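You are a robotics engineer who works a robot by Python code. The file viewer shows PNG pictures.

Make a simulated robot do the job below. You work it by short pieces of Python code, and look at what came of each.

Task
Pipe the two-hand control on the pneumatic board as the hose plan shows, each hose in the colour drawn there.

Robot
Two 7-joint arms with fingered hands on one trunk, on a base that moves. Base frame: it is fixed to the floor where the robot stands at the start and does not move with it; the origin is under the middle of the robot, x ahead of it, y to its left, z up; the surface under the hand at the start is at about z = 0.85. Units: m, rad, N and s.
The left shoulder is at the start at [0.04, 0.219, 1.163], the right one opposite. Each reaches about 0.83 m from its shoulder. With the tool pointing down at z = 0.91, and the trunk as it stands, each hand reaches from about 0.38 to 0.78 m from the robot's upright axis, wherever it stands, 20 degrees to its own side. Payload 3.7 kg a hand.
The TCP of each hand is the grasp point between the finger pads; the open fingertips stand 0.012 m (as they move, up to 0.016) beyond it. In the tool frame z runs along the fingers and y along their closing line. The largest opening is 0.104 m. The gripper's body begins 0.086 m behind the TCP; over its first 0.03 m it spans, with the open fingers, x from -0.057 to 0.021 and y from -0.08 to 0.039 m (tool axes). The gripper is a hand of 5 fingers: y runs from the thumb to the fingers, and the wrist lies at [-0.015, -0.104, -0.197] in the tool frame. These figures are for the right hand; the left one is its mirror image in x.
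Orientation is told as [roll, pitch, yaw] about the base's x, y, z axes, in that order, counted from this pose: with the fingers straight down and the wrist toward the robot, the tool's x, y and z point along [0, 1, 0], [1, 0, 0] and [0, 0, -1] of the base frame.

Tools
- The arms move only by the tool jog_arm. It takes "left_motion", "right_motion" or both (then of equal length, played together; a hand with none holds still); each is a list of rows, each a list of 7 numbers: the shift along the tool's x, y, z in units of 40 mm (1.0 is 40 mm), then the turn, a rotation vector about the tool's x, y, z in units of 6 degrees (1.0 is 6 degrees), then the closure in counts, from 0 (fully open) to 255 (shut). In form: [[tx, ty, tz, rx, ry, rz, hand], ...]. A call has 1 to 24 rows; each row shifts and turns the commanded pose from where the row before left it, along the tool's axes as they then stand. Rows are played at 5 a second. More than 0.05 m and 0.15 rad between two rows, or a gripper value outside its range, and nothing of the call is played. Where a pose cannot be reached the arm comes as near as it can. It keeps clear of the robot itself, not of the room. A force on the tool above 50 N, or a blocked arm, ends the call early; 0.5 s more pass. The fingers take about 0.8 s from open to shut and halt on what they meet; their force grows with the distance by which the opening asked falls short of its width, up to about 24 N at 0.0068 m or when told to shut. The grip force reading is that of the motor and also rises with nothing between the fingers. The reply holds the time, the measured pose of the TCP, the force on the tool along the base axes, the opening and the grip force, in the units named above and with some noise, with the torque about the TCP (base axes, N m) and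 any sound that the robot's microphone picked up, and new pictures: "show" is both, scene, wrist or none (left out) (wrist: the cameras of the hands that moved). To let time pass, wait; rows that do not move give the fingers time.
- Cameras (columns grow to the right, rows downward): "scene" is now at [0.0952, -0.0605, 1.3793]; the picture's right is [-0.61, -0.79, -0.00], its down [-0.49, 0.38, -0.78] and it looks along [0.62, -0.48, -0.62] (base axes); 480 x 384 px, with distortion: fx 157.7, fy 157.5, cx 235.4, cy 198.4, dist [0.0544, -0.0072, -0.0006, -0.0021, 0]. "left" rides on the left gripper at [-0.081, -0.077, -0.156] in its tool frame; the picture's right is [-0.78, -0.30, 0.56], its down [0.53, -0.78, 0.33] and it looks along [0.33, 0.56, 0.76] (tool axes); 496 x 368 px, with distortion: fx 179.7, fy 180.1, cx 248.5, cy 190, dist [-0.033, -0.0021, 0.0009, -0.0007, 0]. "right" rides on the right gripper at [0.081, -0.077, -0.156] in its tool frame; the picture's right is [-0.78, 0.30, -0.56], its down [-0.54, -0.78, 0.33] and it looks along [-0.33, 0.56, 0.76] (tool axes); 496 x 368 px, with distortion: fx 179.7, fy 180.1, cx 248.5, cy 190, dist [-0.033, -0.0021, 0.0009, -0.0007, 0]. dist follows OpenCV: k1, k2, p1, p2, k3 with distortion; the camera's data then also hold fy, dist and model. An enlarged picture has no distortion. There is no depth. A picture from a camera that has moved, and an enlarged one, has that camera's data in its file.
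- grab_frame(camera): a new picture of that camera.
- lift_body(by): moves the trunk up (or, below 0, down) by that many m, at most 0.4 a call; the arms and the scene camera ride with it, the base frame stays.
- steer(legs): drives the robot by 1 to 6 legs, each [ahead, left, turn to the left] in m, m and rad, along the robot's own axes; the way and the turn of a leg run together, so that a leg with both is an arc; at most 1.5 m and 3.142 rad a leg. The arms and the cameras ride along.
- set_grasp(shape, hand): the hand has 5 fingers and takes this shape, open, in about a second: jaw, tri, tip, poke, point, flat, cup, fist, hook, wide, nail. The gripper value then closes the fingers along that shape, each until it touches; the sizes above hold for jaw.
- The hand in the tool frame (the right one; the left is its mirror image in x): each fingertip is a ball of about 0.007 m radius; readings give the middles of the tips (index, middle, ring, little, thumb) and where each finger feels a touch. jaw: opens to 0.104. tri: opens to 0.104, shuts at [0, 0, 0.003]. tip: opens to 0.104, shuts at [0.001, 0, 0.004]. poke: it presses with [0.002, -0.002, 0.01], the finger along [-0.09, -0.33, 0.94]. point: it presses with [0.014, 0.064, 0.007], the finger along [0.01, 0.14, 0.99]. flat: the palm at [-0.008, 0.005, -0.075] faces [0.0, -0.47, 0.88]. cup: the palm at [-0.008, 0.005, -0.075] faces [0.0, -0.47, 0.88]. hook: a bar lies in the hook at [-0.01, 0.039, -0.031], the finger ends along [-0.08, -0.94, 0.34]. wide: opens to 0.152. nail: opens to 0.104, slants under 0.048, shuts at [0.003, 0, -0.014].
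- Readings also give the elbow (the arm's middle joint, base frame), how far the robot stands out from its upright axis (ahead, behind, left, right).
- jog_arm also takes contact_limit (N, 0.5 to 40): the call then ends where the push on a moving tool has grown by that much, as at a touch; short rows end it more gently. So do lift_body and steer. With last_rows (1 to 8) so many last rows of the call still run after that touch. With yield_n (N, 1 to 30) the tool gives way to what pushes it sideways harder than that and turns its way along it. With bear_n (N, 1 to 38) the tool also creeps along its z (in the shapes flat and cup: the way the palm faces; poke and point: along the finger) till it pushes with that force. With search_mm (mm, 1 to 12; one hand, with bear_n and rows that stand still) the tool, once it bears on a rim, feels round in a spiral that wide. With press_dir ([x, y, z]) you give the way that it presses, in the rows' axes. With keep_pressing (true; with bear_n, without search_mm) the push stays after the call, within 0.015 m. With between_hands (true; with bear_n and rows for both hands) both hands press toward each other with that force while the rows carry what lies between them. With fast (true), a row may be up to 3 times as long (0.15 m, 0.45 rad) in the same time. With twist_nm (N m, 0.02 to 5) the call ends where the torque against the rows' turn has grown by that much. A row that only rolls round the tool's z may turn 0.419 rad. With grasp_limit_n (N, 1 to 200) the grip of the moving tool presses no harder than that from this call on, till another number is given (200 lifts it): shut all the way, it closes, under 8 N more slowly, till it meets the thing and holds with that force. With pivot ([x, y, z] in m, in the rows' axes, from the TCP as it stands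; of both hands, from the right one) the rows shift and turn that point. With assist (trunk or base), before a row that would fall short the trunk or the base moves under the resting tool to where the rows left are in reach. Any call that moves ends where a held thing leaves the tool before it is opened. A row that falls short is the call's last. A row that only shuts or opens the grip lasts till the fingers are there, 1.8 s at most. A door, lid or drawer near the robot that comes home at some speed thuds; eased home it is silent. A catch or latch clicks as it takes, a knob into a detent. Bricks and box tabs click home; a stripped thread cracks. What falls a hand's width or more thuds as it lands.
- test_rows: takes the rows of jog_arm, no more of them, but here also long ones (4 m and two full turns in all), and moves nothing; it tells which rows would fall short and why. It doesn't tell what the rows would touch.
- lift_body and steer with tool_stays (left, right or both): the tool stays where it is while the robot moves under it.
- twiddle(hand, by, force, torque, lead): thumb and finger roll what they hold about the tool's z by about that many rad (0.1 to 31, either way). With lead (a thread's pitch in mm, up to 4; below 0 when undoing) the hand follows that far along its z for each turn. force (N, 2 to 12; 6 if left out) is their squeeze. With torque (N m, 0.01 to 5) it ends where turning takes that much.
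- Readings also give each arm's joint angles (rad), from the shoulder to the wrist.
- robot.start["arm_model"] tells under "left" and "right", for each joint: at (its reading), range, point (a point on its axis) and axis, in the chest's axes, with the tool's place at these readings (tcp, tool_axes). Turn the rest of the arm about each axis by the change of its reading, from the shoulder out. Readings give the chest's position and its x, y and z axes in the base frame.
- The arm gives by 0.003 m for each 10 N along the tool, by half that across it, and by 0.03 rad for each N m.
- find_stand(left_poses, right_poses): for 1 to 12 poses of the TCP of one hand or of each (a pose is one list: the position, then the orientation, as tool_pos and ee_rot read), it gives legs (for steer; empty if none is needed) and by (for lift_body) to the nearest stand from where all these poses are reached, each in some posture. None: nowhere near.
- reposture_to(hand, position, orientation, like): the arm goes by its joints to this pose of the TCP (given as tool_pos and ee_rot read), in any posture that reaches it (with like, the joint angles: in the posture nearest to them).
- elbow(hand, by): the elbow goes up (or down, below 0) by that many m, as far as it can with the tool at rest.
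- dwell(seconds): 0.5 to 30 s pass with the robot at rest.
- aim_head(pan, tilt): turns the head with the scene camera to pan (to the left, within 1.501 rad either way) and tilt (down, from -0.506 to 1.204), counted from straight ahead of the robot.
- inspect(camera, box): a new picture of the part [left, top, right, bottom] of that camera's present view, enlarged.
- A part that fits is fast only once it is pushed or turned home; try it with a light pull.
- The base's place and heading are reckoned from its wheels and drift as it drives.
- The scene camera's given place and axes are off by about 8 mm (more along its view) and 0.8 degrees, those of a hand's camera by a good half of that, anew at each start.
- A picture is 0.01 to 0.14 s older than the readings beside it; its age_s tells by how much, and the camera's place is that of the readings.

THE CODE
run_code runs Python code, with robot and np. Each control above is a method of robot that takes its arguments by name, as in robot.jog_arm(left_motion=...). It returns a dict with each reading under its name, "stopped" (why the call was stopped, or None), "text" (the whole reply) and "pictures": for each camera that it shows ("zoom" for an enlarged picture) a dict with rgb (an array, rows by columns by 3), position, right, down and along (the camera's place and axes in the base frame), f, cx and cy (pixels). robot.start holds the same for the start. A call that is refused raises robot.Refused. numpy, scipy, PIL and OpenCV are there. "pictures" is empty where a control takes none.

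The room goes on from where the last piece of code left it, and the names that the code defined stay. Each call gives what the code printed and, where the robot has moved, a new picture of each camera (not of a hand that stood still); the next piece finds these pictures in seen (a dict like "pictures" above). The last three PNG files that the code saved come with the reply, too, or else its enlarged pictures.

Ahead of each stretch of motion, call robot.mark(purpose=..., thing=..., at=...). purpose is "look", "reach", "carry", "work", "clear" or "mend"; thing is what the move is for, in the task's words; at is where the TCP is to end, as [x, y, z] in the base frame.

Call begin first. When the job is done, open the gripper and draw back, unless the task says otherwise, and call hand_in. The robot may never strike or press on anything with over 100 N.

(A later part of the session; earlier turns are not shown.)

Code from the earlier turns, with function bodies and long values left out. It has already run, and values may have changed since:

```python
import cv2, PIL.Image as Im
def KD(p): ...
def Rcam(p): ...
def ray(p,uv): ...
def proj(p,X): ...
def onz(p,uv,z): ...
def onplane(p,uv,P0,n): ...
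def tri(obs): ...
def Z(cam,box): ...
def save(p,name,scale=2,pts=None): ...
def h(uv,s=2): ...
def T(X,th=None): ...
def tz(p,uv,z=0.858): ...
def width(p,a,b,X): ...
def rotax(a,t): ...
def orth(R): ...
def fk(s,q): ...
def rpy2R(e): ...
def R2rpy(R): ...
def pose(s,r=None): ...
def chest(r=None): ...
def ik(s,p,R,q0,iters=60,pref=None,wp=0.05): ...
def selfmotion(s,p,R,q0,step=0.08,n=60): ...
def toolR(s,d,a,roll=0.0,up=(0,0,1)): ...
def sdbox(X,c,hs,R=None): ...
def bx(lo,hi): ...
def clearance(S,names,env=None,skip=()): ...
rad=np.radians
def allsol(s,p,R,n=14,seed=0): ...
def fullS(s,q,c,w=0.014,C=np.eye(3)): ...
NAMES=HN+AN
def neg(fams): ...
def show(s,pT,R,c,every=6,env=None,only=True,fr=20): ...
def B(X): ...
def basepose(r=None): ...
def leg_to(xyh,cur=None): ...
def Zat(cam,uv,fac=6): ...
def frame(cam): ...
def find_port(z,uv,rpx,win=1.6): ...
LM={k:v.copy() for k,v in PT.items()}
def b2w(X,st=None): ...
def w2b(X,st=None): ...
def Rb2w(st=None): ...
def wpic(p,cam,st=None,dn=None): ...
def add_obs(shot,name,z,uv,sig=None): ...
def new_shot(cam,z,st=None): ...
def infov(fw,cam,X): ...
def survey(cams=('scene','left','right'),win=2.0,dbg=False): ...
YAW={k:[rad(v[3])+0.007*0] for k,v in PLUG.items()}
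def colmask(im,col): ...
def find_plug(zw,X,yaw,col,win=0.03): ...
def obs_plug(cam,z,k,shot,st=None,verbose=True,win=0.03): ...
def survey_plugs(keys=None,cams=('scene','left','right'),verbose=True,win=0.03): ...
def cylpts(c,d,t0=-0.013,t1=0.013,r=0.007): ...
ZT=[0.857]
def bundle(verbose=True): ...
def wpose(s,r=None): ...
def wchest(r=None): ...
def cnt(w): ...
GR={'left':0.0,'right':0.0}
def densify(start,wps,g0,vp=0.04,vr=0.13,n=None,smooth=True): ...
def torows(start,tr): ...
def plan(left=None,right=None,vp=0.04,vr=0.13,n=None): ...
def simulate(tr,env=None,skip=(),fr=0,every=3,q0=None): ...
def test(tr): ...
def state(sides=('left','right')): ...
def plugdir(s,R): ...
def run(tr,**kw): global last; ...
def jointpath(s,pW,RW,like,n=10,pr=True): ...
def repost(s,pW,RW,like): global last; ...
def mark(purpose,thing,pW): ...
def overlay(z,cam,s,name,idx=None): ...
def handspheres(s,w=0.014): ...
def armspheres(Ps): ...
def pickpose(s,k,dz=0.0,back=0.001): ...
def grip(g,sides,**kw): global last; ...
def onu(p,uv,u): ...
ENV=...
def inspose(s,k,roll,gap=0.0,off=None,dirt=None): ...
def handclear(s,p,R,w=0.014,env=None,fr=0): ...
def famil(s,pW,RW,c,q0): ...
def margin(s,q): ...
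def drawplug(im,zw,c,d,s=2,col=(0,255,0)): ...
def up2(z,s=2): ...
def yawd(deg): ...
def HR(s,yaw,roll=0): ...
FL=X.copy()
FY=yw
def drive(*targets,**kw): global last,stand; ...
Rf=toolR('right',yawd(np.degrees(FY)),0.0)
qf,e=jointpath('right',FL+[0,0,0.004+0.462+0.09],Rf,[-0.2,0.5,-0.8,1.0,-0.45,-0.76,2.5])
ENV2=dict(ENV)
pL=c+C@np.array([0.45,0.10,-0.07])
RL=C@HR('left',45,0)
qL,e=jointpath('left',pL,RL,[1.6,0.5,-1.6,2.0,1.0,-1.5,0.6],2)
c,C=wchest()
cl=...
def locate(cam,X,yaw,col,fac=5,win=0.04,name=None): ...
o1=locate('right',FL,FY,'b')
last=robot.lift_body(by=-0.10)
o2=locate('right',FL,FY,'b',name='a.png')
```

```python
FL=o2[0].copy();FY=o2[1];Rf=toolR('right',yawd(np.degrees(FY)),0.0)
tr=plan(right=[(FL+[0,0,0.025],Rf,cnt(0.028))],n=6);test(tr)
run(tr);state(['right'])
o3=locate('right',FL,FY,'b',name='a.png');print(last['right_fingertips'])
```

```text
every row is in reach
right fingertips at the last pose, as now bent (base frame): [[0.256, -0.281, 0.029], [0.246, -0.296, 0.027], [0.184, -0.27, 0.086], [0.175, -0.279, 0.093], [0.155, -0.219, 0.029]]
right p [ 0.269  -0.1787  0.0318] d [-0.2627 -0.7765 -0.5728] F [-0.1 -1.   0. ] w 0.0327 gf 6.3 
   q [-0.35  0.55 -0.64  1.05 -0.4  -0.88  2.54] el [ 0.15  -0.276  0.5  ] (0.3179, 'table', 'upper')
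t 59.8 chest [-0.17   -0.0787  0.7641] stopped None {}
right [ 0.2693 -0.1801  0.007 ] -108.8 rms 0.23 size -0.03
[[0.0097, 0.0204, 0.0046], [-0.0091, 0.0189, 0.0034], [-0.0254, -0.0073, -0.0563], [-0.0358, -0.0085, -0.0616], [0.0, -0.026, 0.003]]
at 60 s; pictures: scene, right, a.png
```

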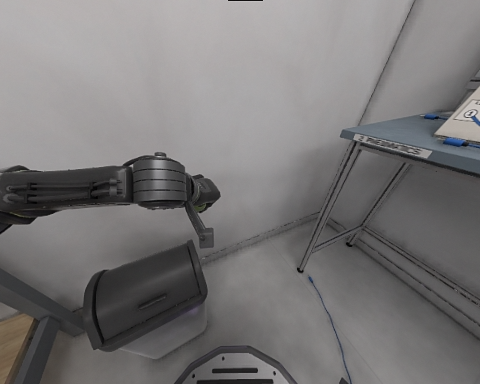

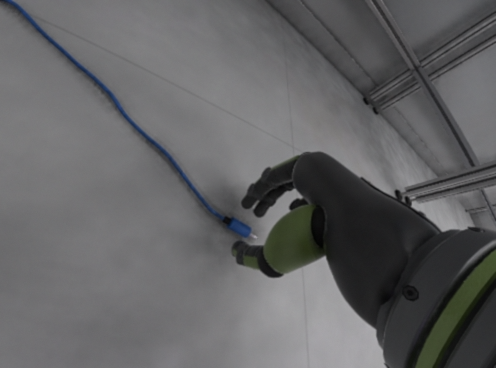

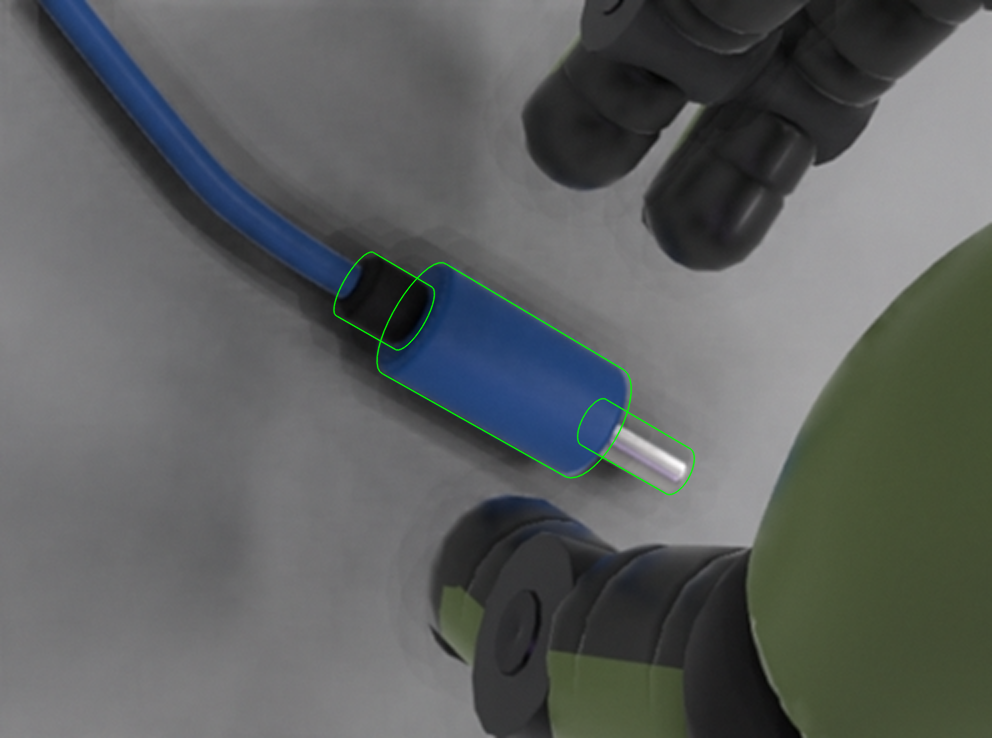

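```python
FL=o3[0].copy()
tr=plan(right=[(FL+[0,0,0.012],Rf),(FL+[0,0,0.001],Rf)],vp=0.005)
run(tr,contact_limit=3);state(['right']);print(last['right_fingertips'])
grip(255,['right'],grasp_limit_n=8,bear_n=3);state(['right']);print(last['right_fingertips'])
def inpic(s): return Zat(s,(248,222),6)
ims=[inpic('right')['rgb']]
p,R=wpose('right');run(plan(right=[(p+[0,0,0.024],R)],n=3));state(['right']);ims.append(inpic('right')['rgb'])
for i in range(2):
    last=robot.dwell(seconds=2.0);print(last['right_gripper_force'],last['right_grip_width'],last['right_fingertips'],last.get('right_touch'));ims.append(inpic('right')['rgb'])
def sheet(ims,name,cols=2,crop=None,s=1):
    ims=[i if crop is None else i[crop[1]:crop[3],crop[0]:crop[2]] for i in ims]
    while len(ims)%cols: ims.append(np.zeros_like(ims[0]))
    save(np.vstack([np.hstack(ims[i:i+cols]) for i in range(0,len(ims),cols)]),name,s)
sheet(ims,'a.png',2,(100,60,400,320),2)
```

```text
STOPPED stopped in row 7 (right hand): the force on the tool changed by as much as was asked; the commanded pose now lies on the row's line, as far along as the tool got
right p [ 0.2697 -0.1796  0.0122] d [-0.2703 -0.7733 -0.5736] F [-0.3  0.3  0.6] w 0.0291 gf 0.1 
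   q [-0.29  0.49 -0.64  0.88 -0.45 -0.8   2.58] el [ 0.14  -0.256  0.487] (0.3215, 'table', 'upper')
t 61.7 chest [-0.1701 -0.0787  0.7641] stopped stopped in row 7 (right hand): the force on the tool changed by as much as was asked; the commanded pose now lies on the row's line, as far along as the tool got {}
[[0.0085, 0.0208, 0.0034], [-0.0087, 0.0207, 0.0033], [-0.0243, -0.0072, -0.0549], [-0.0358, -0.0085, -0.0616], [0.0, -0.022, 0.003]]
right p [ 0.2725 -0.1795  0.0131] d [-0.2679 -0.7735 -0.5744] F [1.1 0.6 2.7] w 0.0092 gf 8.2 
   q [-0.29  0.49 -0.64  0.89 -0.45 -0.8   2.58] el [ 0.14  -0.256  0.487] (0.3217, 'table', 'upper')
t 63.4 chest [-0.1703 -0.0786  0.7641] stopped None {'right_touch': [[0.0063, 0.0074, 0.0078], [-0.0088, 0.0046, 0.0042], None, None, [0.0003, -0.0078, 0.0054]]}
[[0.0094, 0.0099, 0.0046], [-0.0095, 0.0119, 0.0043], [-0.0249, -0.0064, -0.0601], [-0.0354, -0.008, -0.0661], [0.0002, -0.0144, 0.0031]]
right p [ 0.2719 -0.1791  0.0346] d [-0.2694 -0.7742 -0.5728] F [-0.1  0.3 -0.6] w 0.0091 gf 7.4 
   q [-0.36  0.56 -0.62  1.06 -0.4  -0.88  2.53] el [ 0.15  -0.279  0.502] (0.3176, 'table', 'upper')
t 65.2 chest [-0.17   -0.0787  0.7641] stopped None {'right_touch': [[0.0085, 0.0033, 0.0045], [-0.0097, 0.0048, 0.0042], None, None, [0.0011, -0.0092, 0.0046]]}
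7.7 0.0077 [[0.0093, 0.0105, 0.0045], [-0.0085, 0.0101, 0.0037], [-0.0247, -0.004, -0.0665], [-0.0374, -0.0054, -0.07], [0.001, -0.0148, 0.0034]] [[0.0096, 0.0058, 0.0057], [-0.0083, 0.0051, 0.0035], None, None, [0.0011, -0.0087, 0.0051]]
8.1 0.008 [[0.0093, 0.0105, 0.0045], [-0.0085, 0.0101, 0.0037], [-0.0247, -0.004, -0.0665], [-0.0374, -0.0054, -0.07], [0.001, -0.0148, 0.0034]] [[0.0087, 0.0049, 0.0048], [-0.0092, 0.0053, 0.0041], None, None, [0.0016, -0.009, 0.0051]]
at 69 s; pictures: scene, right, a.png
```

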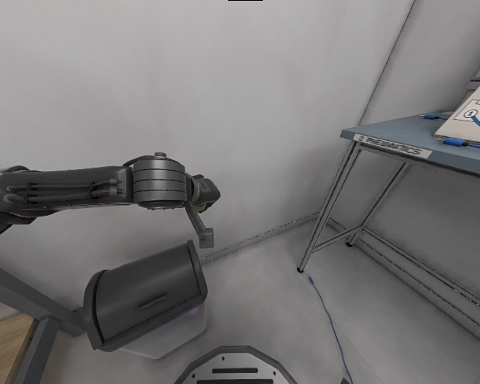

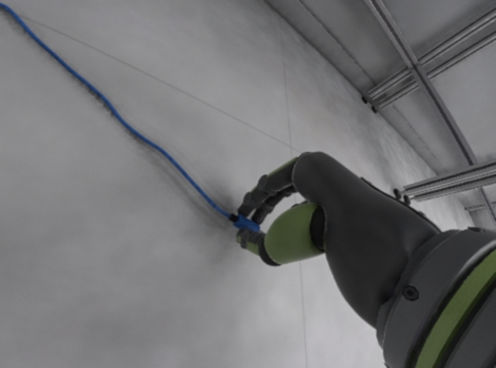

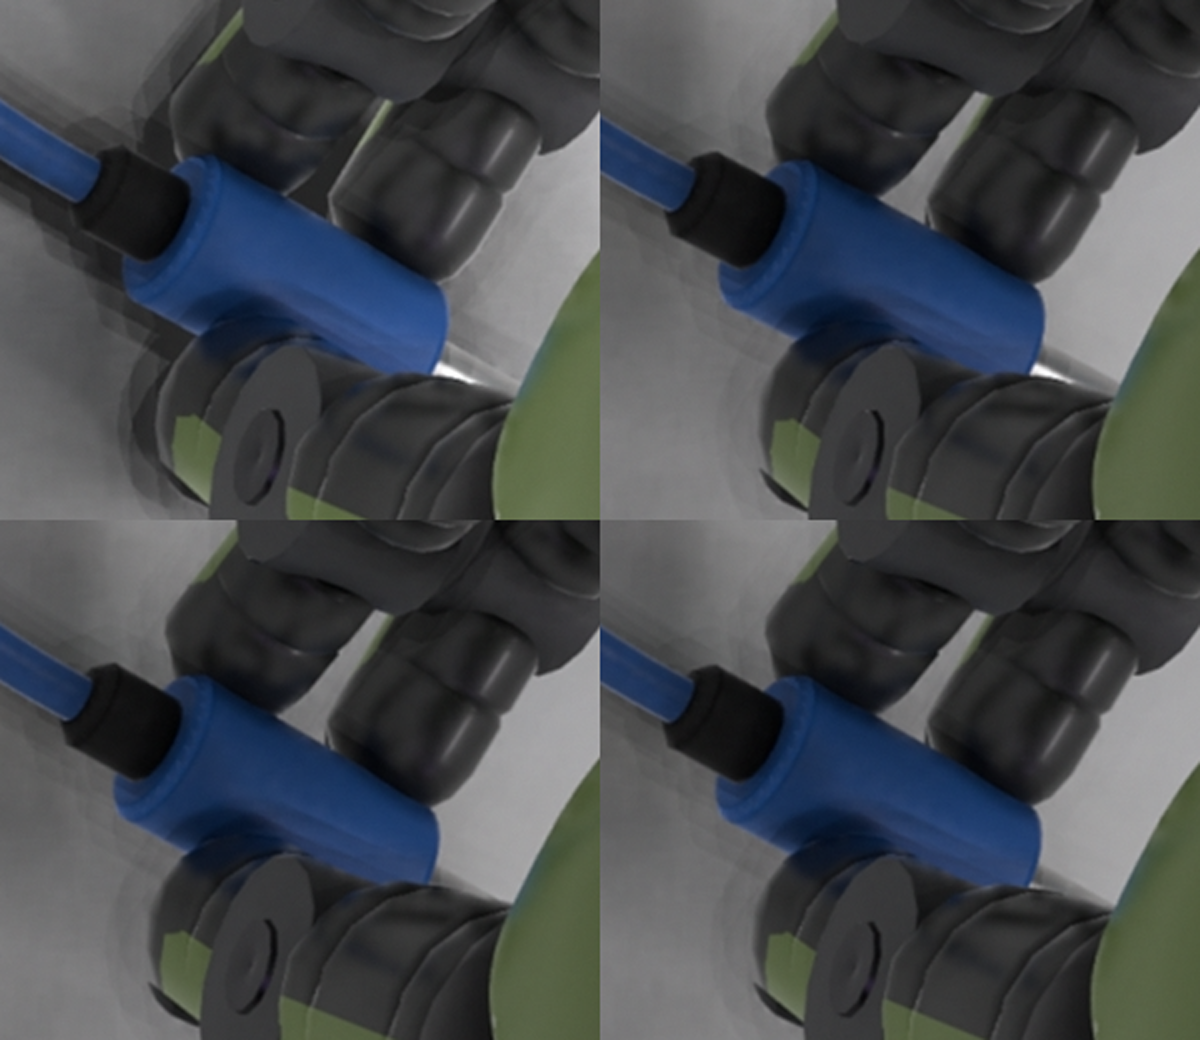

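```python
mark('mend','blue hose',[0.3,-0.3,1.38])
last=robot.lift_body(by=0.4);print(last['stopped'])
ims=[inpic('right')['rgb']]
if not last['stopped']:
    last=robot.lift_body(by=0.055);state();ims.append(inpic('right')['rgb'])
sheet(ims,'a.png',2,(100,60,400,320),2)
```

```text
None
left p [-0.0645  0.3718  1.1474] d [-0.3328  0.943  -0.0019] F [ 0.5 -0.   0.1] w 0.0 gf 10.4 
   q [ 1.8   0.64 -1.43  2.22  1.04 -1.57  0.56] el [-0.397  0.362  1.281] (0.2027, 'wall', 'elbow')
right p [ 0.2717 -0.1804  0.4896] d [-0.2661 -0.7759 -0.5719] F [-0.1 -0.9  0.2] w 0.0085 gf 8.1 
   q [-0.36  0.56 -0.62  1.07 -0.4  -0.89  2.53] el [ 0.151 -0.278  0.956] (0.2211, 'table', 'fore')
t 75.8 chest [-0.1692 -0.0773  1.2186] stopped None {'right_touch': [[0.009, 0.0046, 0.0052], [-0.0086, 0.005, 0.004], None, None, [0.0001, -0.0078, 0.0052]]}
at 76 s; pictures: scene, right, left, a.png
```

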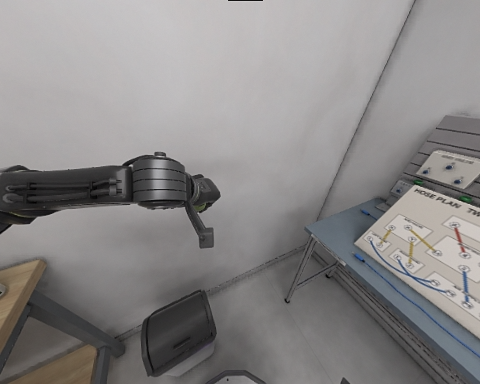

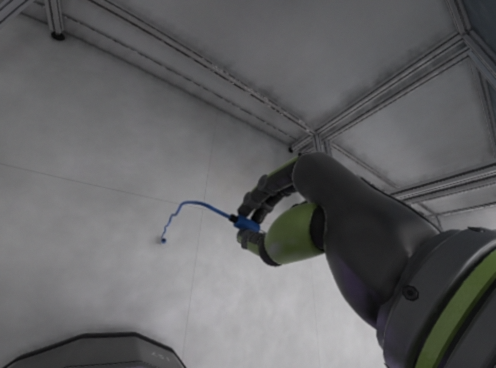

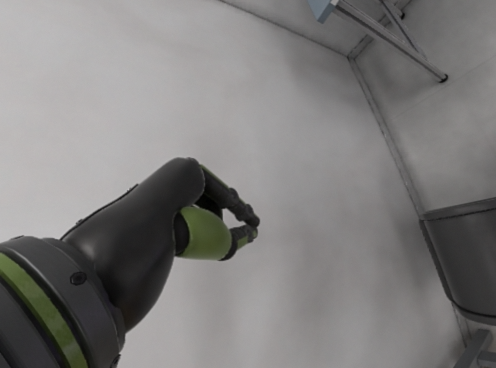

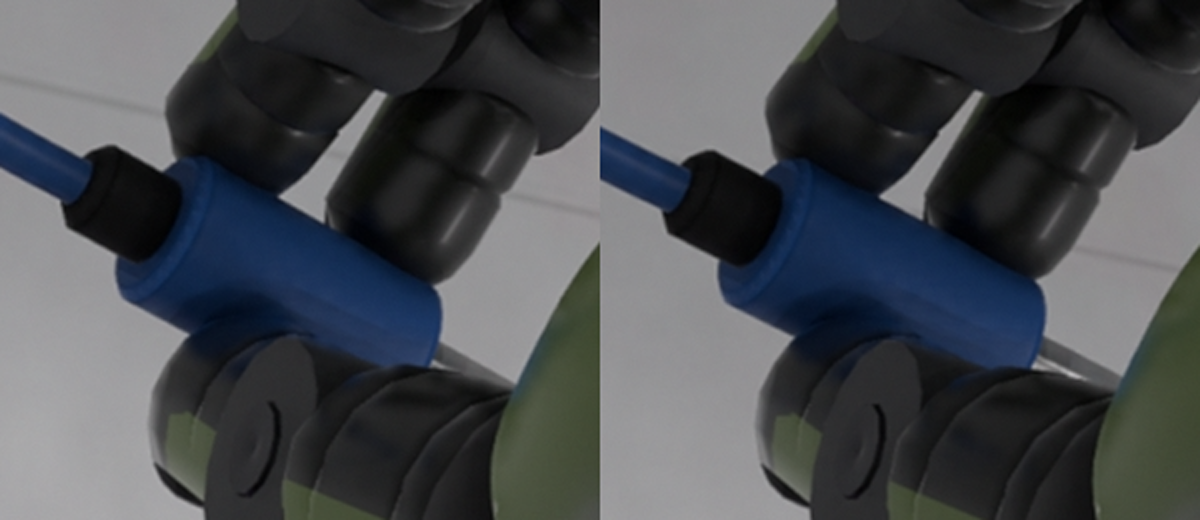

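```python
c,C=wchest()
def RR(yaw,lean=0): return C@toolR('right',yawd(yaw),rad(lean))
def PRb(x,y,z): return np.r_[(c+C@np.array([x,y,0]))[:2],z]
tr=plan(right=[(PRb(0.24,-0.42,0.68),RR(-145)),(PRb(0.38,-0.36,0.95),RR(-110)),(PRb(0.44,-0.25,1.2),RR(-85)),(PRb(0.45,-0.16,1.40),RR(-70,-10))],n=36)
simulate(tr,ENV2,every=4)
rows=torows(wpose('right'),[tr['right'][i] for i in range(1,36,2)]);print(robot.test_rows(right_motion=rows)['text'])
```

```text
right 0 [-0.37  0.59 -0.62  1.13 -0.39 -0.91  2.5 ] el [ 0.16 -0.28  0.96] e 0.0 (0.2165, 'table', 'fore')
  right 4 [-0.43  0.84 -0.62  1.6  -0.27 -1.08  2.26] el [ 0.22 -0.3   1.01] e 0.0 (0.1539, 'table', 'palm1')
  right 8 [-0.4   1.09 -0.59  1.94 -0.11 -1.16  2.04] el [ 0.27 -0.3   1.07] e 0.0 (0.0813, 'table', 'palm2')
  right 12 [-0.3   1.34 -0.51  2.22  0.13 -1.2   1.84] el [ 0.32 -0.28  1.14] e 0.0 (0.0524, 'table', 'lPIP')
  right 16 [-0.09  1.51 -0.38  2.34  0.51 -1.18  1.52] el [ 0.34 -0.26  1.19] e 0.0 (0.0974, 'table', 'rPIP')
  right 20 [ 0.34  1.33 -0.27  2.35  0.89 -1.47  1.05] el [ 0.34 -0.23  1.15] e 0.0 (0.1903, 'table', 'itip')
  right 24 [ 0.94  1.02 -0.39  2.24  1.1  -1.87  0.83] el [ 0.35 -0.12  1.13] e 0.0 (0.2281, 'table', 'elbow')
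  right 28 [ 1.43  0.83 -0.58  1.98  1.28 -1.99  0.75] el [ 0.34 -0.03  1.2 ] e 0.0 (0.2742, 'plan', 'elbow')
  right 32 [ 1.8   0.66 -0.72  1.62  1.46 -1.99  0.68] el [0.32 0.01 1.29] e 0.0 (0.3406, 'plan', 'elbow')
  right 35 [ 1.96  0.54 -0.76  1.37  1.5  -1.99  0.6 ] el [0.29 0.03 1.34] e 0.0 (0.3296, 'wall', 'mPIP')
right worst (0.0524, 'table', 'lPIP', 12)
every row is in reach
right fingertips at the last pose, as now bent (base frame): [[0.231, 0.208, 1.397], [0.247, 0.203, 1.394], [0.268, 0.178, 1.46], [0.279, 0.171, 1.463], [0.23, 0.183, 1.397]]
at 78 s; pictures: scene
```

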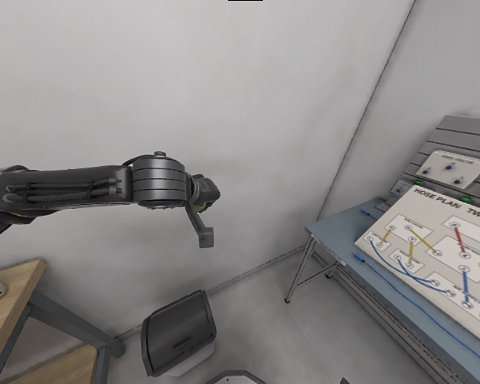

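```python
def RR(yaw,lean=0,roll=0): return C@toolR('right',yawd(yaw),rad(lean),rad(roll))
tr=plan(right=[(PRb(0.28,-0.37,0.68),RR(-140,0,5)),(PRb(0.46,-0.27,0.95),RR(-105,0,20)),(PRb(0.50,-0.22,1.2),RR(-90,0,35)),(PRb(0.50,-0.18,1.40),RR(-85,0,45))],n=36)
simulate(tr,ENV2,every=5)
rows=torows(wpose('right'),[tr['right'][i] for i in range(1,36,2)]);t_=robot.test_rows(right_motion=rows)['text'];print(t_)
if t_.startswith('every'):
    run(tr);state(['right']);save(inpic('right'),'a.png')
```

```text
right 0 [-0.37  0.58 -0.62  1.12 -0.4  -0.91  2.5 ] el [ 0.16 -0.28  0.96] e 0.0 (0.2186, 'table', 'fore')
  right 5 [-0.37  0.78 -0.66  1.65 -0.35 -1.18  2.19] el [ 0.21 -0.29  1.  ] e 0.0 (0.1612, 'table', 'palm1')
  right 10 [-0.22  0.93 -0.68  2.   -0.27 -1.32  1.85] el [ 0.25 -0.27  1.02] e 0.0 (0.104, 'table', 'lPP')
  right 15 [ 0.02  0.99 -0.66  2.25 -0.15 -1.41  1.52] el [ 0.29 -0.23  1.04] e 0.0 (0.103, 'table', 'lPIP')
  right 20 [ 0.39  0.96 -0.63  2.33  0.11 -1.44  1.17] el [ 0.31 -0.17  1.05] e 0.0 (0.1649, 'table', 'elbow')
  right 25 [ 0.76  0.91 -0.53  2.4   0.39 -1.56  0.96] el [ 0.33 -0.11  1.08] e 0.0 (0.1882, 'table', 'elbow')
  right 30 [ 1.2   0.76 -0.49  2.27  0.6  -1.69  0.79] el [ 0.33 -0.02  1.15] e 0.0 (0.249, 'table', 'elbow')
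  right 35 [ 1.55  0.6  -0.51  2.05  0.66 -1.75  0.69] el [0.31 0.03 1.23] e 0.0 (0.3136, 'plan', 'elbow')
right worst (0.0934, 'table', 'lPIP', 12)
every row is in reach
right fingertips at the last pose, as now bent (base frame): [[0.284, 0.232, 1.404], [0.297, 0.221, 1.404], [0.274, 0.164, 1.443], [0.28, 0.153, 1.445], [0.279, 0.213, 1.387]]
STOPPED stopped in row 18 (right hand): the held thing left the tool; the commanded pose is now the measured one
right p [0.2095 0.2966 1.399 ] d [ 0.9087  0.0892 -0.4077] F [ 0.5 -0.5  0.5] w 0.0002 gf 0.2 
   q [ 1.54  0.59 -0.5   2.07  0.65 -1.76  0.69] el [0.313 0.037 1.231] (0.3146, 'plan', 'elbow')
t 89.5 chest [-0.1677 -0.0751  1.2222] stopped stopped in row 18 (right hand): the held thing left the tool; the commanded pose is now the measured one {}
at 90 s; pictures: scene, right, a.png
```

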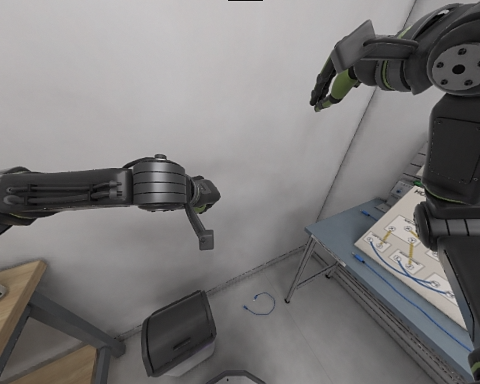

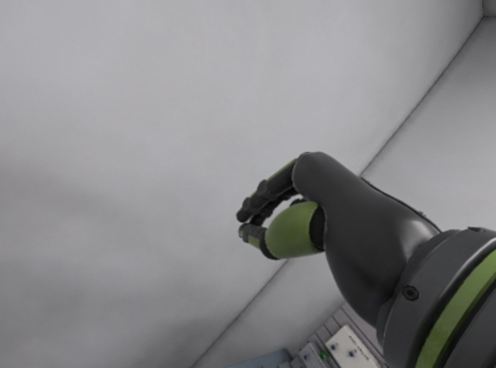

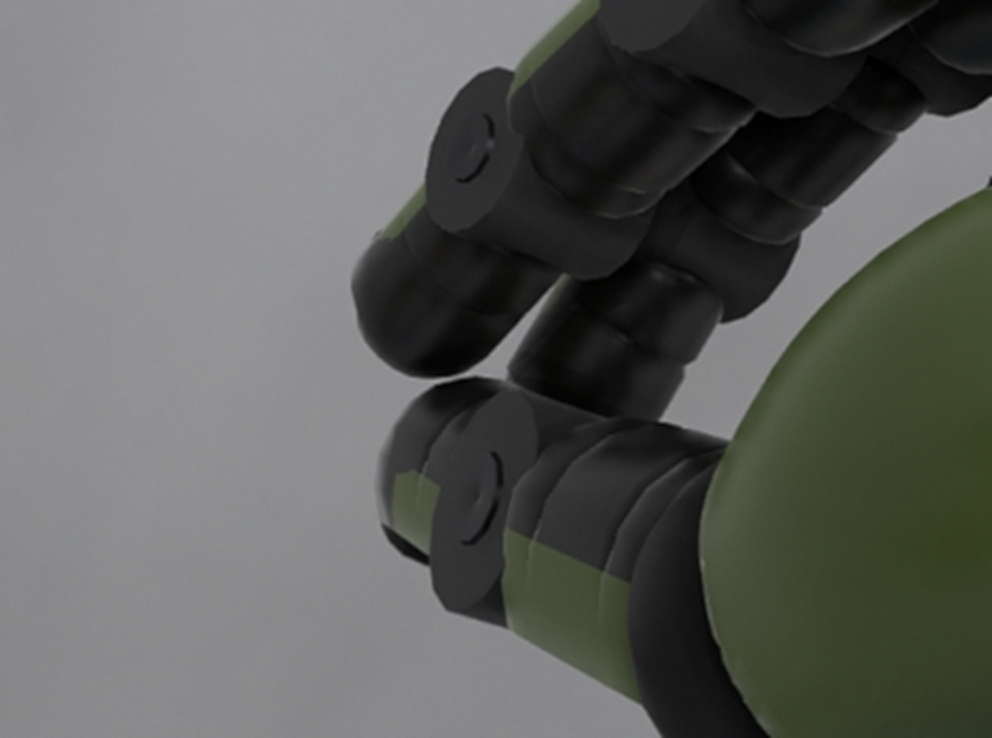

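```python
print(last['text'])
z1=Z('scene',[225,275,305,339]);save(z1,'a.png');f=wpic(z1,'scene')
ff=wpic(frame('scene'),'scene')
for uv in [(245,307),(256,297),(274,305),(262,314)]: print(uv,onz(ff,uv,0.007))
```

```text
t: 89.5
left_tool_pos: [0.0466, 0.3728, 1.1472]
left_ee_rot: [0.607, 0.003, 0.041]
left_contact_force: [0.1, 0.6, -0.5]
left_torque: [0.0, 0.01, -0.01]
left_grip_width: 0.0
left_gripper_force: 9.7
left_shape: tip
left_fingertips: [[-0.0065, 0.0022, 0.0045], [0.0083, -0.0022, -0.0597], [0.025, -0.0045, -0.0658], [0.0373, -0.0044, -0.0703], [0.0001, -0.005, 0.0032]]
left_joint angles: [1.792, 0.644, -1.429, 2.229, 1.028, -1.571, 0.571]
left_elbow: [-0.273, 0.4589, 1.2852]
right_tool_pos: [0.2849, 0.2186, 1.399]
right_ee_rot: [0.002, -0.783, 0.911]
right_contact_force: [0.3, -0.6, 0.5]
right_torque: [-0.02, 0.01, 0.03]
right_grip_width: 0.0002
right_gripper_force: 0.2
right_shape: tri
right_fingertips: [[0.0091, 0.0041, 0.0042], [-0.0091, 0.0048, 0.0037], [-0.025, -0.0066, -0.0562], [-0.036, -0.0079, -0.0619], [-0.0005, -0.0079, 0.0033]]
right_joint angles: [1.536, 0.586, -0.497, 2.068, 0.649, -1.761, 0.688]
right_elbow: [0.3098, -0.0602, 1.2298]
right joints allow a turn about the tool's z of: [2.094, -3.665]
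trunk travel left (down, up): [-0.459, 0.012]
robot x, y, heading: [-0.1875, -0.0263, 0.831]
stands out: [0.524, 0.298, 0.459, 0.462]
chest position: [-0.1846, -0.0263, 1.2222]
chest axes: [[0.678, 0.735, -0.0026], [-0.735, 0.678, 0.0003], [0.002, 0.0017, 1.0]]
head pan, tilt: [0.0, 0.649]
heard: thud, thud
stopped in row 18 (right hand): the held thing left the tool; the commanded pose is now the measured one
(245, 307) [0.1572 0.4336 0.007 ]
(256, 297) [0.2713 0.4547 0.007 ]
(274, 305) [0.3688 0.3459 0.007 ]
(262, 314) [0.2512 0.3384 0.007 ]
at 91 s; pictures: a.png
```

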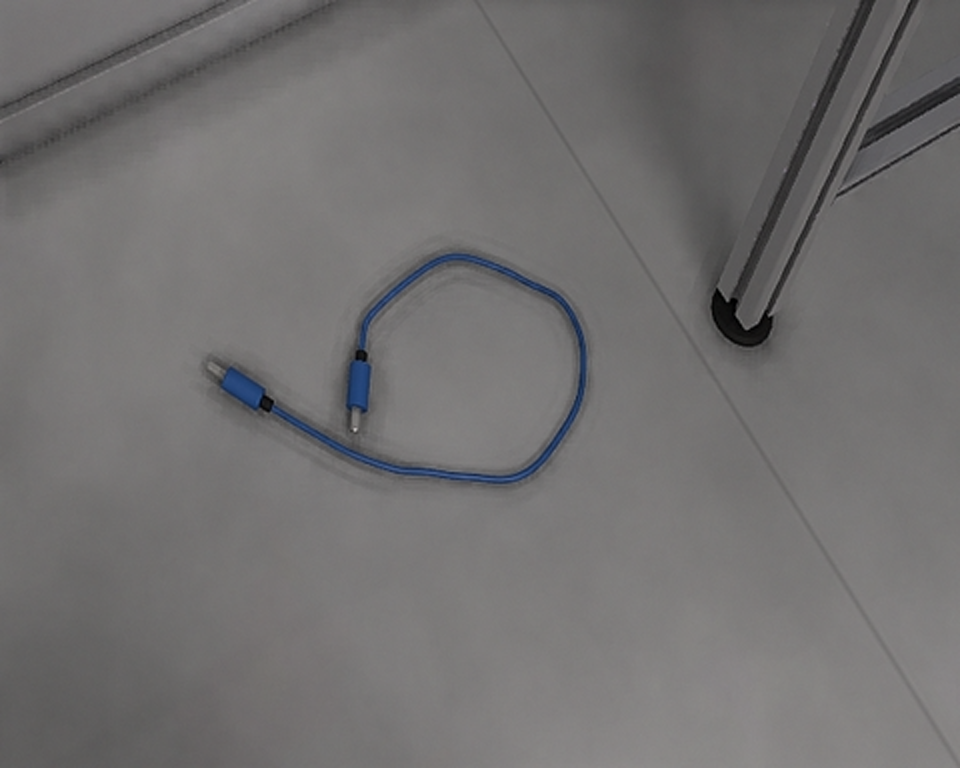

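```python
FLOOR_PIC=f
mark('reach','blue hose',LM['Ar'])
drive((0.0,-0.10,0.0))
last=robot.set_grasp(shape='nail',hand='left');last=robot.set_grasp(shape='nail',hand='right');GR['left']=GR['right']=0.
state();print(last['left_fingertips'],last['right_fingertips'])
survey(win=3.0);
```

```text
legs [[ 0.136 -0.116 -1.123]]
at [ 0.0028 -0.1028  1.2227] 0.0008963263416253986 None
left p [ 0.453  -0.0028  1.1482] d [ 0.7067  0.7075 -0.0039] F [ 0.4  0.5 -0.7] w 0.0968 gf 0.2 
   q [ 1.79  0.64 -1.43  2.23  1.03 -1.57  0.57] el [0.301 0.292 1.282] (0.2727, 'wall', 'elbow')
right p [ 0.5019 -0.2843  1.3986] d [ 0.4746 -0.7806 -0.4067] F [ 0.3 -0.6 -0.2] w 0.092 gf 0.2 
   q [ 1.54  0.59 -0.5   2.07  0.65 -1.76  0.69] el [ 0.313 -0.488  1.231] (0.3316, 'table', 'elbow')
t 95.8 chest [ 0.0037 -0.1042  1.2217] stopped None {}
[[-0.0001, 0.0559, 0.0026], [0.0081, -0.0037, -0.0468], [0.024, -0.0067, -0.0547], [0.0359, -0.0087, -0.0617], [0.0002, -0.0594, 0.002]] [[0.001, 0.0565, 0.0031], [-0.0093, -0.0035, -0.0469], [-0.0253, -0.0067, -0.0577], [-0.0359, -0.0078, -0.0639], [0.0006, -0.0525, 0.0031]]
scene 11 ['aY', 'm14', 'aA', 'm4', 'm1', 'cA', 'cB', 'm2', 'gP', 'tI', 'tO']
left 3 ['cB', 'tI', 'tO']
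right 19 ['aY', 'L2', 'R1', 'aA', 'aX', 'P1', 'R2', 'm4', 'm2', 'm14', 'm1', 'cA', 'P2', 'P3', 'P4', 'tI', 'tO', 'cB', 'gP']
at 98 s; pictures: scene, right, left, 322_zoom.png, 323_zoom.png, 324_zoom.png
```

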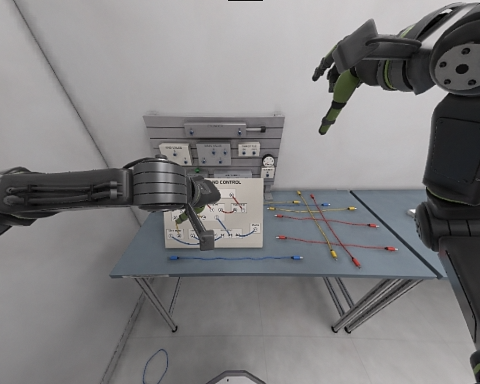

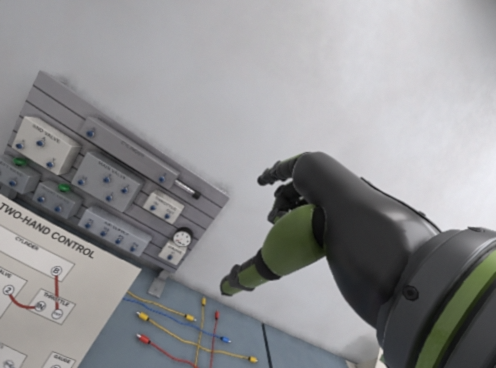

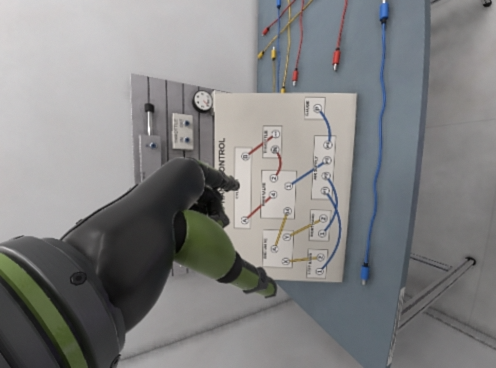

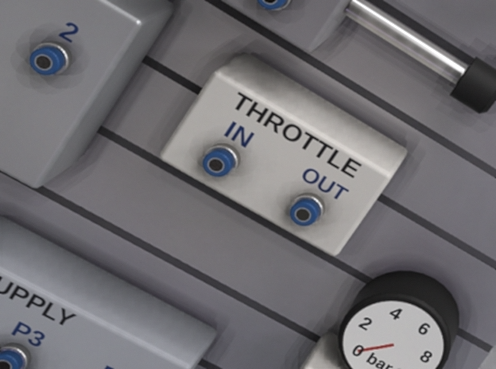

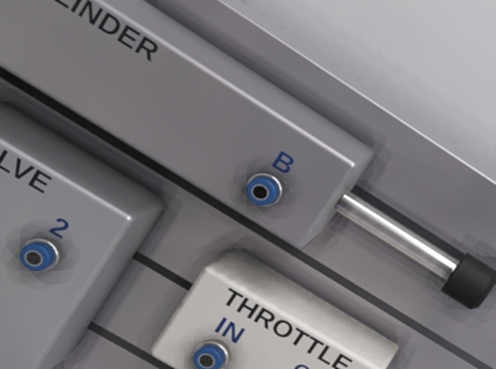

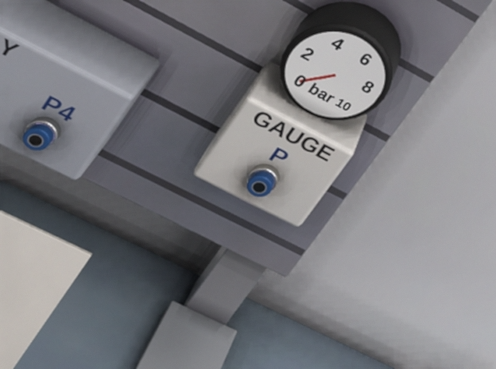

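```python
survey_plugs(['Al','Ar','Jl','Il','Fl','Er','Cr','Gn','Hn','Jr','Ir','Fr'],verbose=False);bundle()
for k in ('Al','Ar'): print(k,LM[k],np.degrees(np.median(YAW[k])))
pl,Rl=pickpose('left','Al',0.04);pr,Rr_=pickpose('right','Ar',0.04)
tr=plan(left=[(pl+[-0.02,-0.03,0.08],Rl,cnt(0.03)),(pl,Rl,cnt(0.024))],right=[(pr+[-0.02,0,0.12],Rr_,cnt(0.03)),(pr,Rr_,cnt(0.024))])
simulate(tr,every=4);test(tr)
```

```text
n 203 rms mm 0.5190748094148216 chi 0.3677884085774147 UP [np.float64(0.8741785380626687)] ZT [np.float64(0.8571951217324574)] stand [0.     0.0049 0.302 ]
scene [ 0.0022  0.0025  0.0079  0.0026  0.0004 -0.0047]
left [ 0.0016  0.0034  0.0037  0.0037 -0.001   0.0027]
right [-0.0067 -0.0033  0.0062 -0.0012  0.0006  0.0054]
worst [('Br', 7, np.float64(0.7)), ('Bl', 1, np.float64(2.2)), ('tO', 0, np.float64(1.8)), ('P1', 2, np.float64(2.0)), ('Hn', 4, np.float64(0.6))] dn [0.0014 0.0019 0.0011 0.0002 0.0002 0.0003]
Al [0.4867 0.1489 0.8572] 89.0618964491718
Ar [ 0.4865 -0.3493  0.8573] -89.99268997372931
  left 0 [ 1.78  0.64 -1.45  2.23  1.   -1.59  0.6 ] el [0.3  0.29 1.28] e 0.0 (0.1664, 'plan', 'itip')
  left 4 [ 1.67  0.66 -1.58  2.24  0.81 -1.72  0.86] el [0.3  0.3  1.25] e 0.0 (0.1325, 'plan', 'itip')
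  left 8 [ 1.53  0.67 -1.69  2.14  0.68 -1.82  1.08] el [0.3  0.3  1.21] e 0.0 (0.1039, 'plan', 'itip')
  left 12 [ 1.39  0.7  -1.79  1.99  0.52 -1.7   1.16] el [0.29 0.31 1.17] e 0.0 (0.0573, 'plan', 'itip')
  left 14 [ 1.36  0.7  -1.82  1.94  0.47 -1.64  1.17] el [0.29 0.31 1.16] e 0.0 (0.0396, 'table', 'ttip')
left worst (0.0396, 'table', 'ttip', 14)
  right 0 [ 1.51  0.61 -0.5   2.1   0.66 -1.79  0.69] el [ 0.31 -0.49  1.22] e 0.0 (0.3153, 'plan', 'ttip')
  right 4 [ 1.33  0.7  -0.67  2.24  0.63 -1.96  0.7 ] el [ 0.29 -0.51  1.18] e 0.0 (0.2183, 'plan', 'itip')
  right 8 [ 1.27  0.78 -1.1   2.23  0.57 -1.99  0.83] el [ 0.27 -0.53  1.16] e 0.0 (0.1715, 'plan', 'iPIP')
  right 12 [ 1.11  0.74 -1.4   2.03  0.37 -1.84  0.92] el [ 0.27 -0.52  1.12] e 0.0 (0.0824, 'table', 'ttip')
  right 14 [ 1.05  0.72 -1.44  1.94  0.3  -1.75  0.96] el [ 0.26 -0.51  1.1 ] e 0.0 (0.0396, 'table', 'ttip')
right worst (0.0396, 'table', 'ttip', 14)
every row is in reach
left fingertips at the last pose, as now bent (base frame): [[0.56, -0.026, 0.897], [0.496, -0.028, 0.943], [0.496, -0.018, 0.959], [0.497, -0.013, 0.971], [0.451, 0.009, 0.898]]
right fingertips at the last pose, as now bent (base frame): [[0.415, -0.498, 0.899], [0.362, -0.46, 0.944], [0.357, -0.467, 0.96], [0.354, -0.471, 0.972], [0.303, -0.462, 0.9]]
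at 107 s; pictures: scene, 349_zoom.png, 350_zoom.png, 351_zoom.png
```

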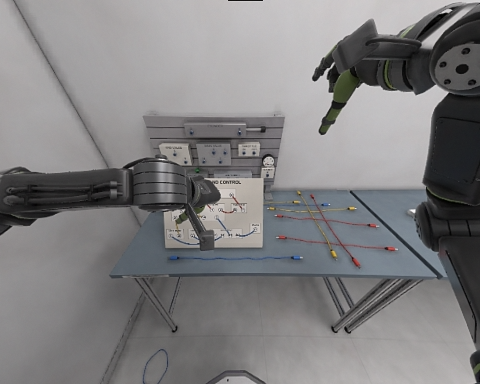

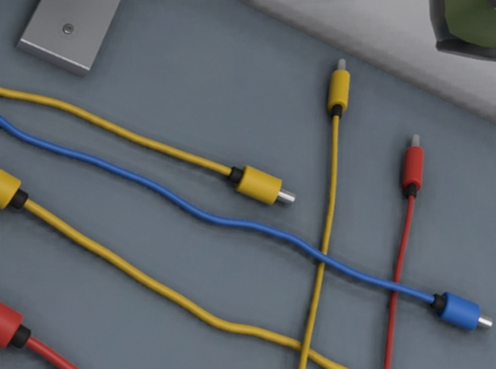

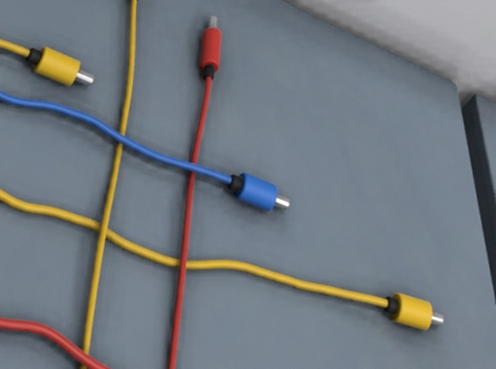

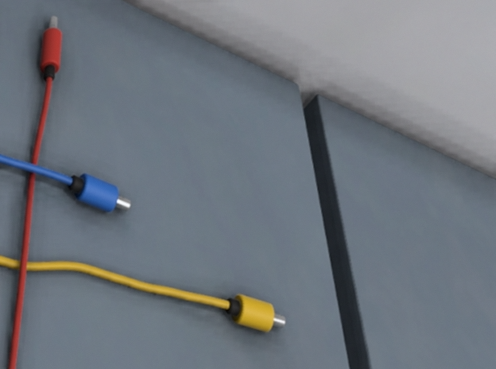

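```python
run(tr);last=robot.dwell(seconds=0.5);state();print(last['left_fingertips'],last['right_fingertips'])
save(Z('right',[205,170,305,260]),'a.png');save(Z('left',[195,170,295,260]),'b.png')
```

```text
left p [0.4863 0.1466 0.8991] d [ 0.013   0.9999 -0.0009] F [-0.4  0.8 -0.2] w 0.0246 gf 0.0 
   q [ 1.35  0.71 -1.81  1.94  0.48 -1.63  1.17] el [0.285 0.311 1.161] (0.1196, 'table', 'cam')
right p [ 0.487  -0.3464  0.9009] d [-0.001  -1.     -0.0009] F [ 0.4  0.2 -0.3] w 0.0229 gf 0.1 
   q [ 1.1   0.72 -1.51  1.94  0.33 -1.74  1.  ] el [ 0.269 -0.512  1.111] (0.1203, 'table', 'cam')
t 113.3 chest [ 0.0022 -0.103   1.2233] stopped None {}
[[-0.0024, 0.0198, -0.0128], [0.0096, -0.0039, -0.0468], [0.024, -0.0067, -0.0547], [0.0359, -0.0087, -0.0617], [-0.0026, -0.0217, -0.015]] [[0.0027, 0.0185, -0.0122], [-0.0093, -0.0035, -0.0469], [-0.0252, -0.007, -0.0547], [-0.0361, -0.0074, -0.0623], [0.0015, -0.0204, -0.0147]]
at 113 s; pictures: scene, right, left, a.png, b.png
```

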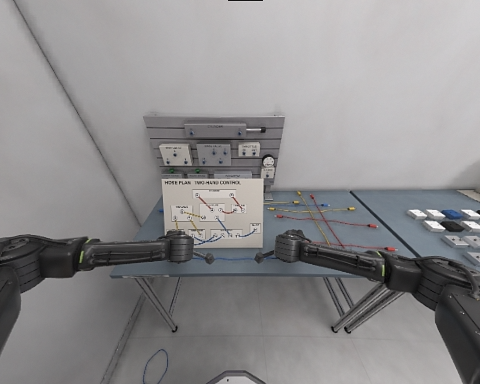

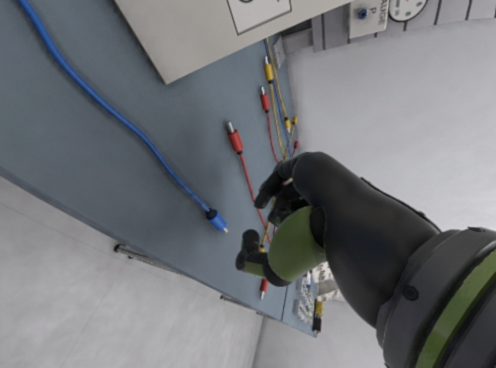

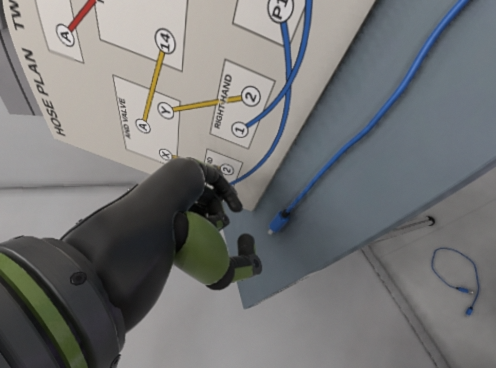

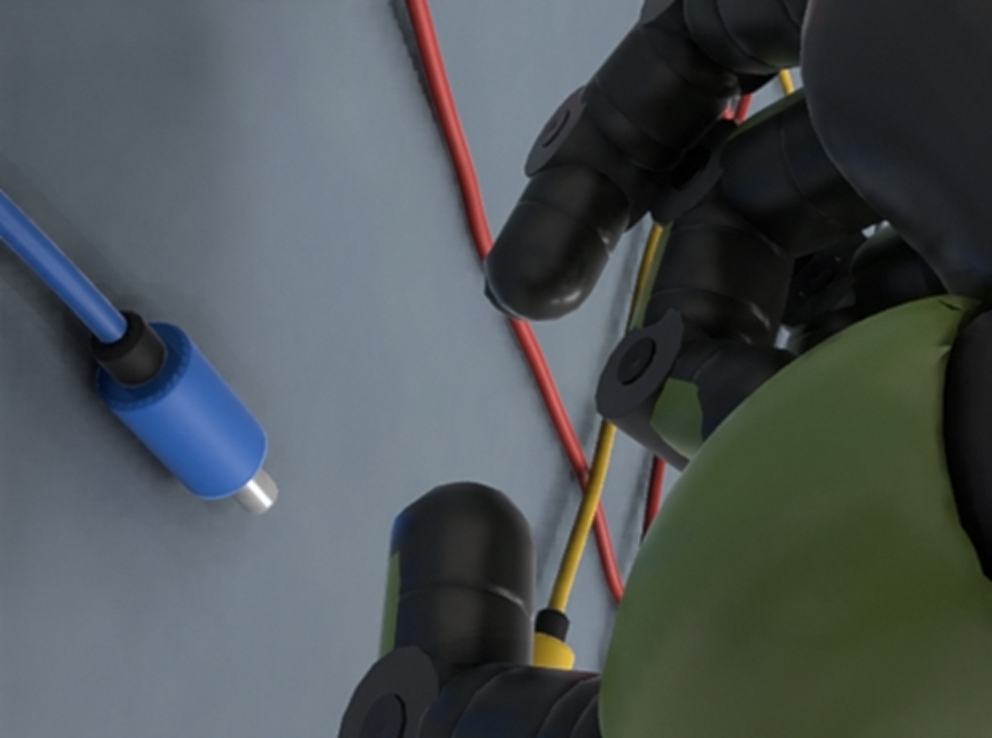

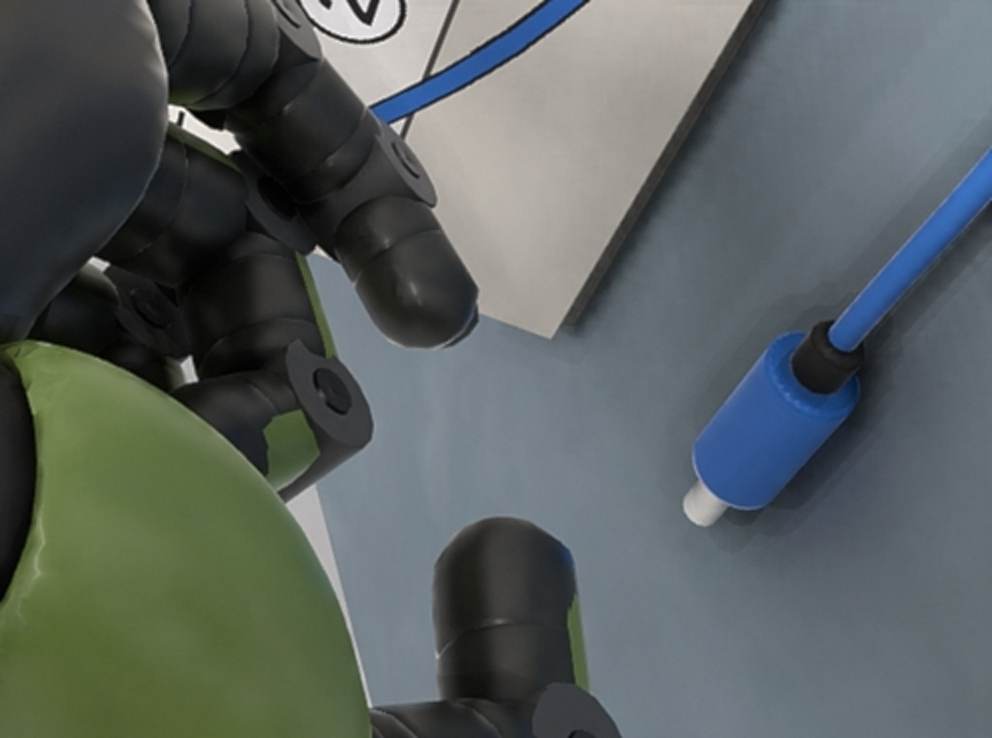

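```python
LEAN=rad(45)
def PC(s): return np.array([0.002 if s=='right' else -0.002,-0.001,-0.0135])
def pickpose(s,k,dz=0.0,back=0.001):
    yaw=np.median(YAW[k]);d=np.array([np.cos(yaw),np.sin(yaw),0]);R=toolR(s,d,LEAN)
    return np.r_[LM[k][:2],ZT[0]]-back*d-R@PC(s)+[0,0,dz],R
def handspheres(s,w=0.014):
    S=[(0.002,w,-0.0125,.007),(0.003,w+.014,-.027,.008),(0.005,w+.024,-.05,.01),(0.006,.031,-.072,.01),(0.008,.02,-.095,.014),
       (0.002,-w,-0.0145,.008),(0.002,-w-.022,-.024,.01),(0.002,-w-.028,-.06,.014),(0,-.045,-.105,.02),
       (-.010,.033,-.027,.01),(-.010,.007,-.027,.01),(-.028,.033,-.033,.01),(-.026,.006,-.035,.01),(-.046,.03,-.045,.01),(-.042,.004,-.043,.01),(-.047,.025,-.07,.01),
       (0,.005,-.10,.024),(-.034,.005,-.095,.024),(0,-.025,-.115,.024),(-.034,-.025,-.112,.024),
       (-.015,-.052,-.128,.036),(-.015,-.071,-.153,.038),(-.015,-.104,-.197,.05),
       (0.085,-.083,-.165,.02),(0.045,-.08,-.16,.012)]
    S=np.array(S)
    if s=='left': S[:,0]*=-1
    return S
for s,k in (('left','Al'),('right','Ar')): print(LM[k]);locate(s,LM[k],np.median(YAW[k]),'b',6)
pl,Rl=pickpose('left','Al',0.008);pr,Rr_=pickpose('right','Ar',0.008)
tr=plan(left=[(pl+[0,0,0.015],Rl),(pl,Rl)],right=[(pr+[0,0,0.015],Rr_),(pr,Rr_)],vp=0.012,vr=0.06)
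simulate(tr,every=10)
run(tr);state()
for s in ('left','right'):
    p,R=wpose(s);run(plan(**{s:[(p-[0,0,0.011],R)]},n=5),contact_limit=3);state([s])
    p,R=wpose(s);print('tips',[p+R@np.array(last[s+'_fingertips'][i]) for i in (0,4)])
save(Zat('right',(254,222),6),'a.png');save(Zat('left',(243,222),6),'b.png')
```

```text
[0.4867 0.1489 0.8572]
left [0.4852 0.147  0.8572] 86.7 rms 0.82 size -0.73
[ 0.4865 -0.3493  0.8573]
right [ 0.4878 -0.3508  0.8573] -88.0 rms 0.79 size -0.61
  left 0 [ 1.34  0.69 -1.83  1.92  0.46 -1.64  1.16] el [0.29 0.31 1.16] e 0.0 (0.0347, 'plan', 'iPIP')
  left 6 [ 1.27  0.59 -1.92  1.79  0.36 -1.69  1.17] el [0.3  0.28 1.14] e 0.0 (0.0075, 'table', 'itip')
left worst (0.0075, 'table', 'itip', 6)
  right 0 [ 1.1   0.71 -1.52  1.92  0.32 -1.74  1.  ] el [ 0.27 -0.51  1.11] e 0.0 (0.0495, 'table', 'itip')
  right 6 [ 1.05  0.63 -1.63  1.79  0.2  -1.76  1.  ] el [ 0.27 -0.49  1.09] e 0.0 (0.0075, 'table', 'itip')
right worst (0.0075, 'table', 'itip', 6)
left p [0.4883 0.1585 0.8578] d [0.016  0.9999 0.0016] F [0.2 0.4 0.8] w 0.0246 gf 0.0 
   q [ 1.26  0.6  -1.91  1.8   0.35 -1.69  1.16] el [0.297 0.284 1.134] (0.0486, 'table', 'cam')
right p [ 0.4873 -0.3586  0.8554] d [-0.001  -1.      0.0026] F [ 0.9  0.3 -0.8] w 0.0229 gf 0.0 
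   q [ 1.04  0.63 -1.62  1.79  0.19 -1.77  0.99] el [ 0.275 -0.489  1.088] (0.0473, 'table', 'cam')
t 115.2 chest [ 0.0023 -0.1029  1.2233] stopped None {}
STOPPED stopped in row 5 (left hand): the force on the tool changed by as much as was asked; the commanded pose now lies on the row's line, as far along as the tool got
left p [0.4885 0.1575 0.8492] d [0.016  0.9999 0.0016] F [-0.9 -0.8  0.9] w 0.0248 gf 0.1 
   q [ 1.25  0.6  -1.91  1.78  0.34 -1.68  1.17] el [0.296 0.282 1.13 ] (0.0418, 'table', 'cam')
t 116.8 chest [ 0.0021 -0.103   1.2233] stopped stopped in row 5 (left hand): the force on the tool changed by as much as was asked; the commanded pose now lies on the row's line, as far along as the tool got {'left_touch': [[-0.0057, 0.0153, -0.0058], None, None, None, None]}
tips [array([0.508 , 0.146 , 0.8578]), array([0.4666, 0.1454, 0.8579])]
STOPPED stopped in row 5 (right hand): the force on the tool changed by as much as was asked; the commanded pose now lies on the row's line, as far along as the tool got
right p [ 0.4878 -0.3594  0.8496] d [ 0.     -1.      0.0016] F [ 0.2 -0.2  0.6] w 0.024 gf 0.2 
   q [ 1.03  0.62 -1.62  1.78  0.18 -1.76  0.99] el [ 0.273 -0.488  1.084] (0.0411, 'table', 'cam')
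t 118.3 chest [ 0.0022 -0.1029  1.2233] stopped stopped in row 5 (right hand): the force on the tool changed by as much as was asked; the commanded pose now lies on the row's line, as far along as the tool got {'left_touch': [[-0.0056, 0.0153, -0.0058], None, None, None, None]}
tips [array([ 0.5072, -0.3482,  0.8571]), array([ 0.4675, -0.3479,  0.859 ])]
at 118 s; pictures: scene, right, left, a.png, b.png
```

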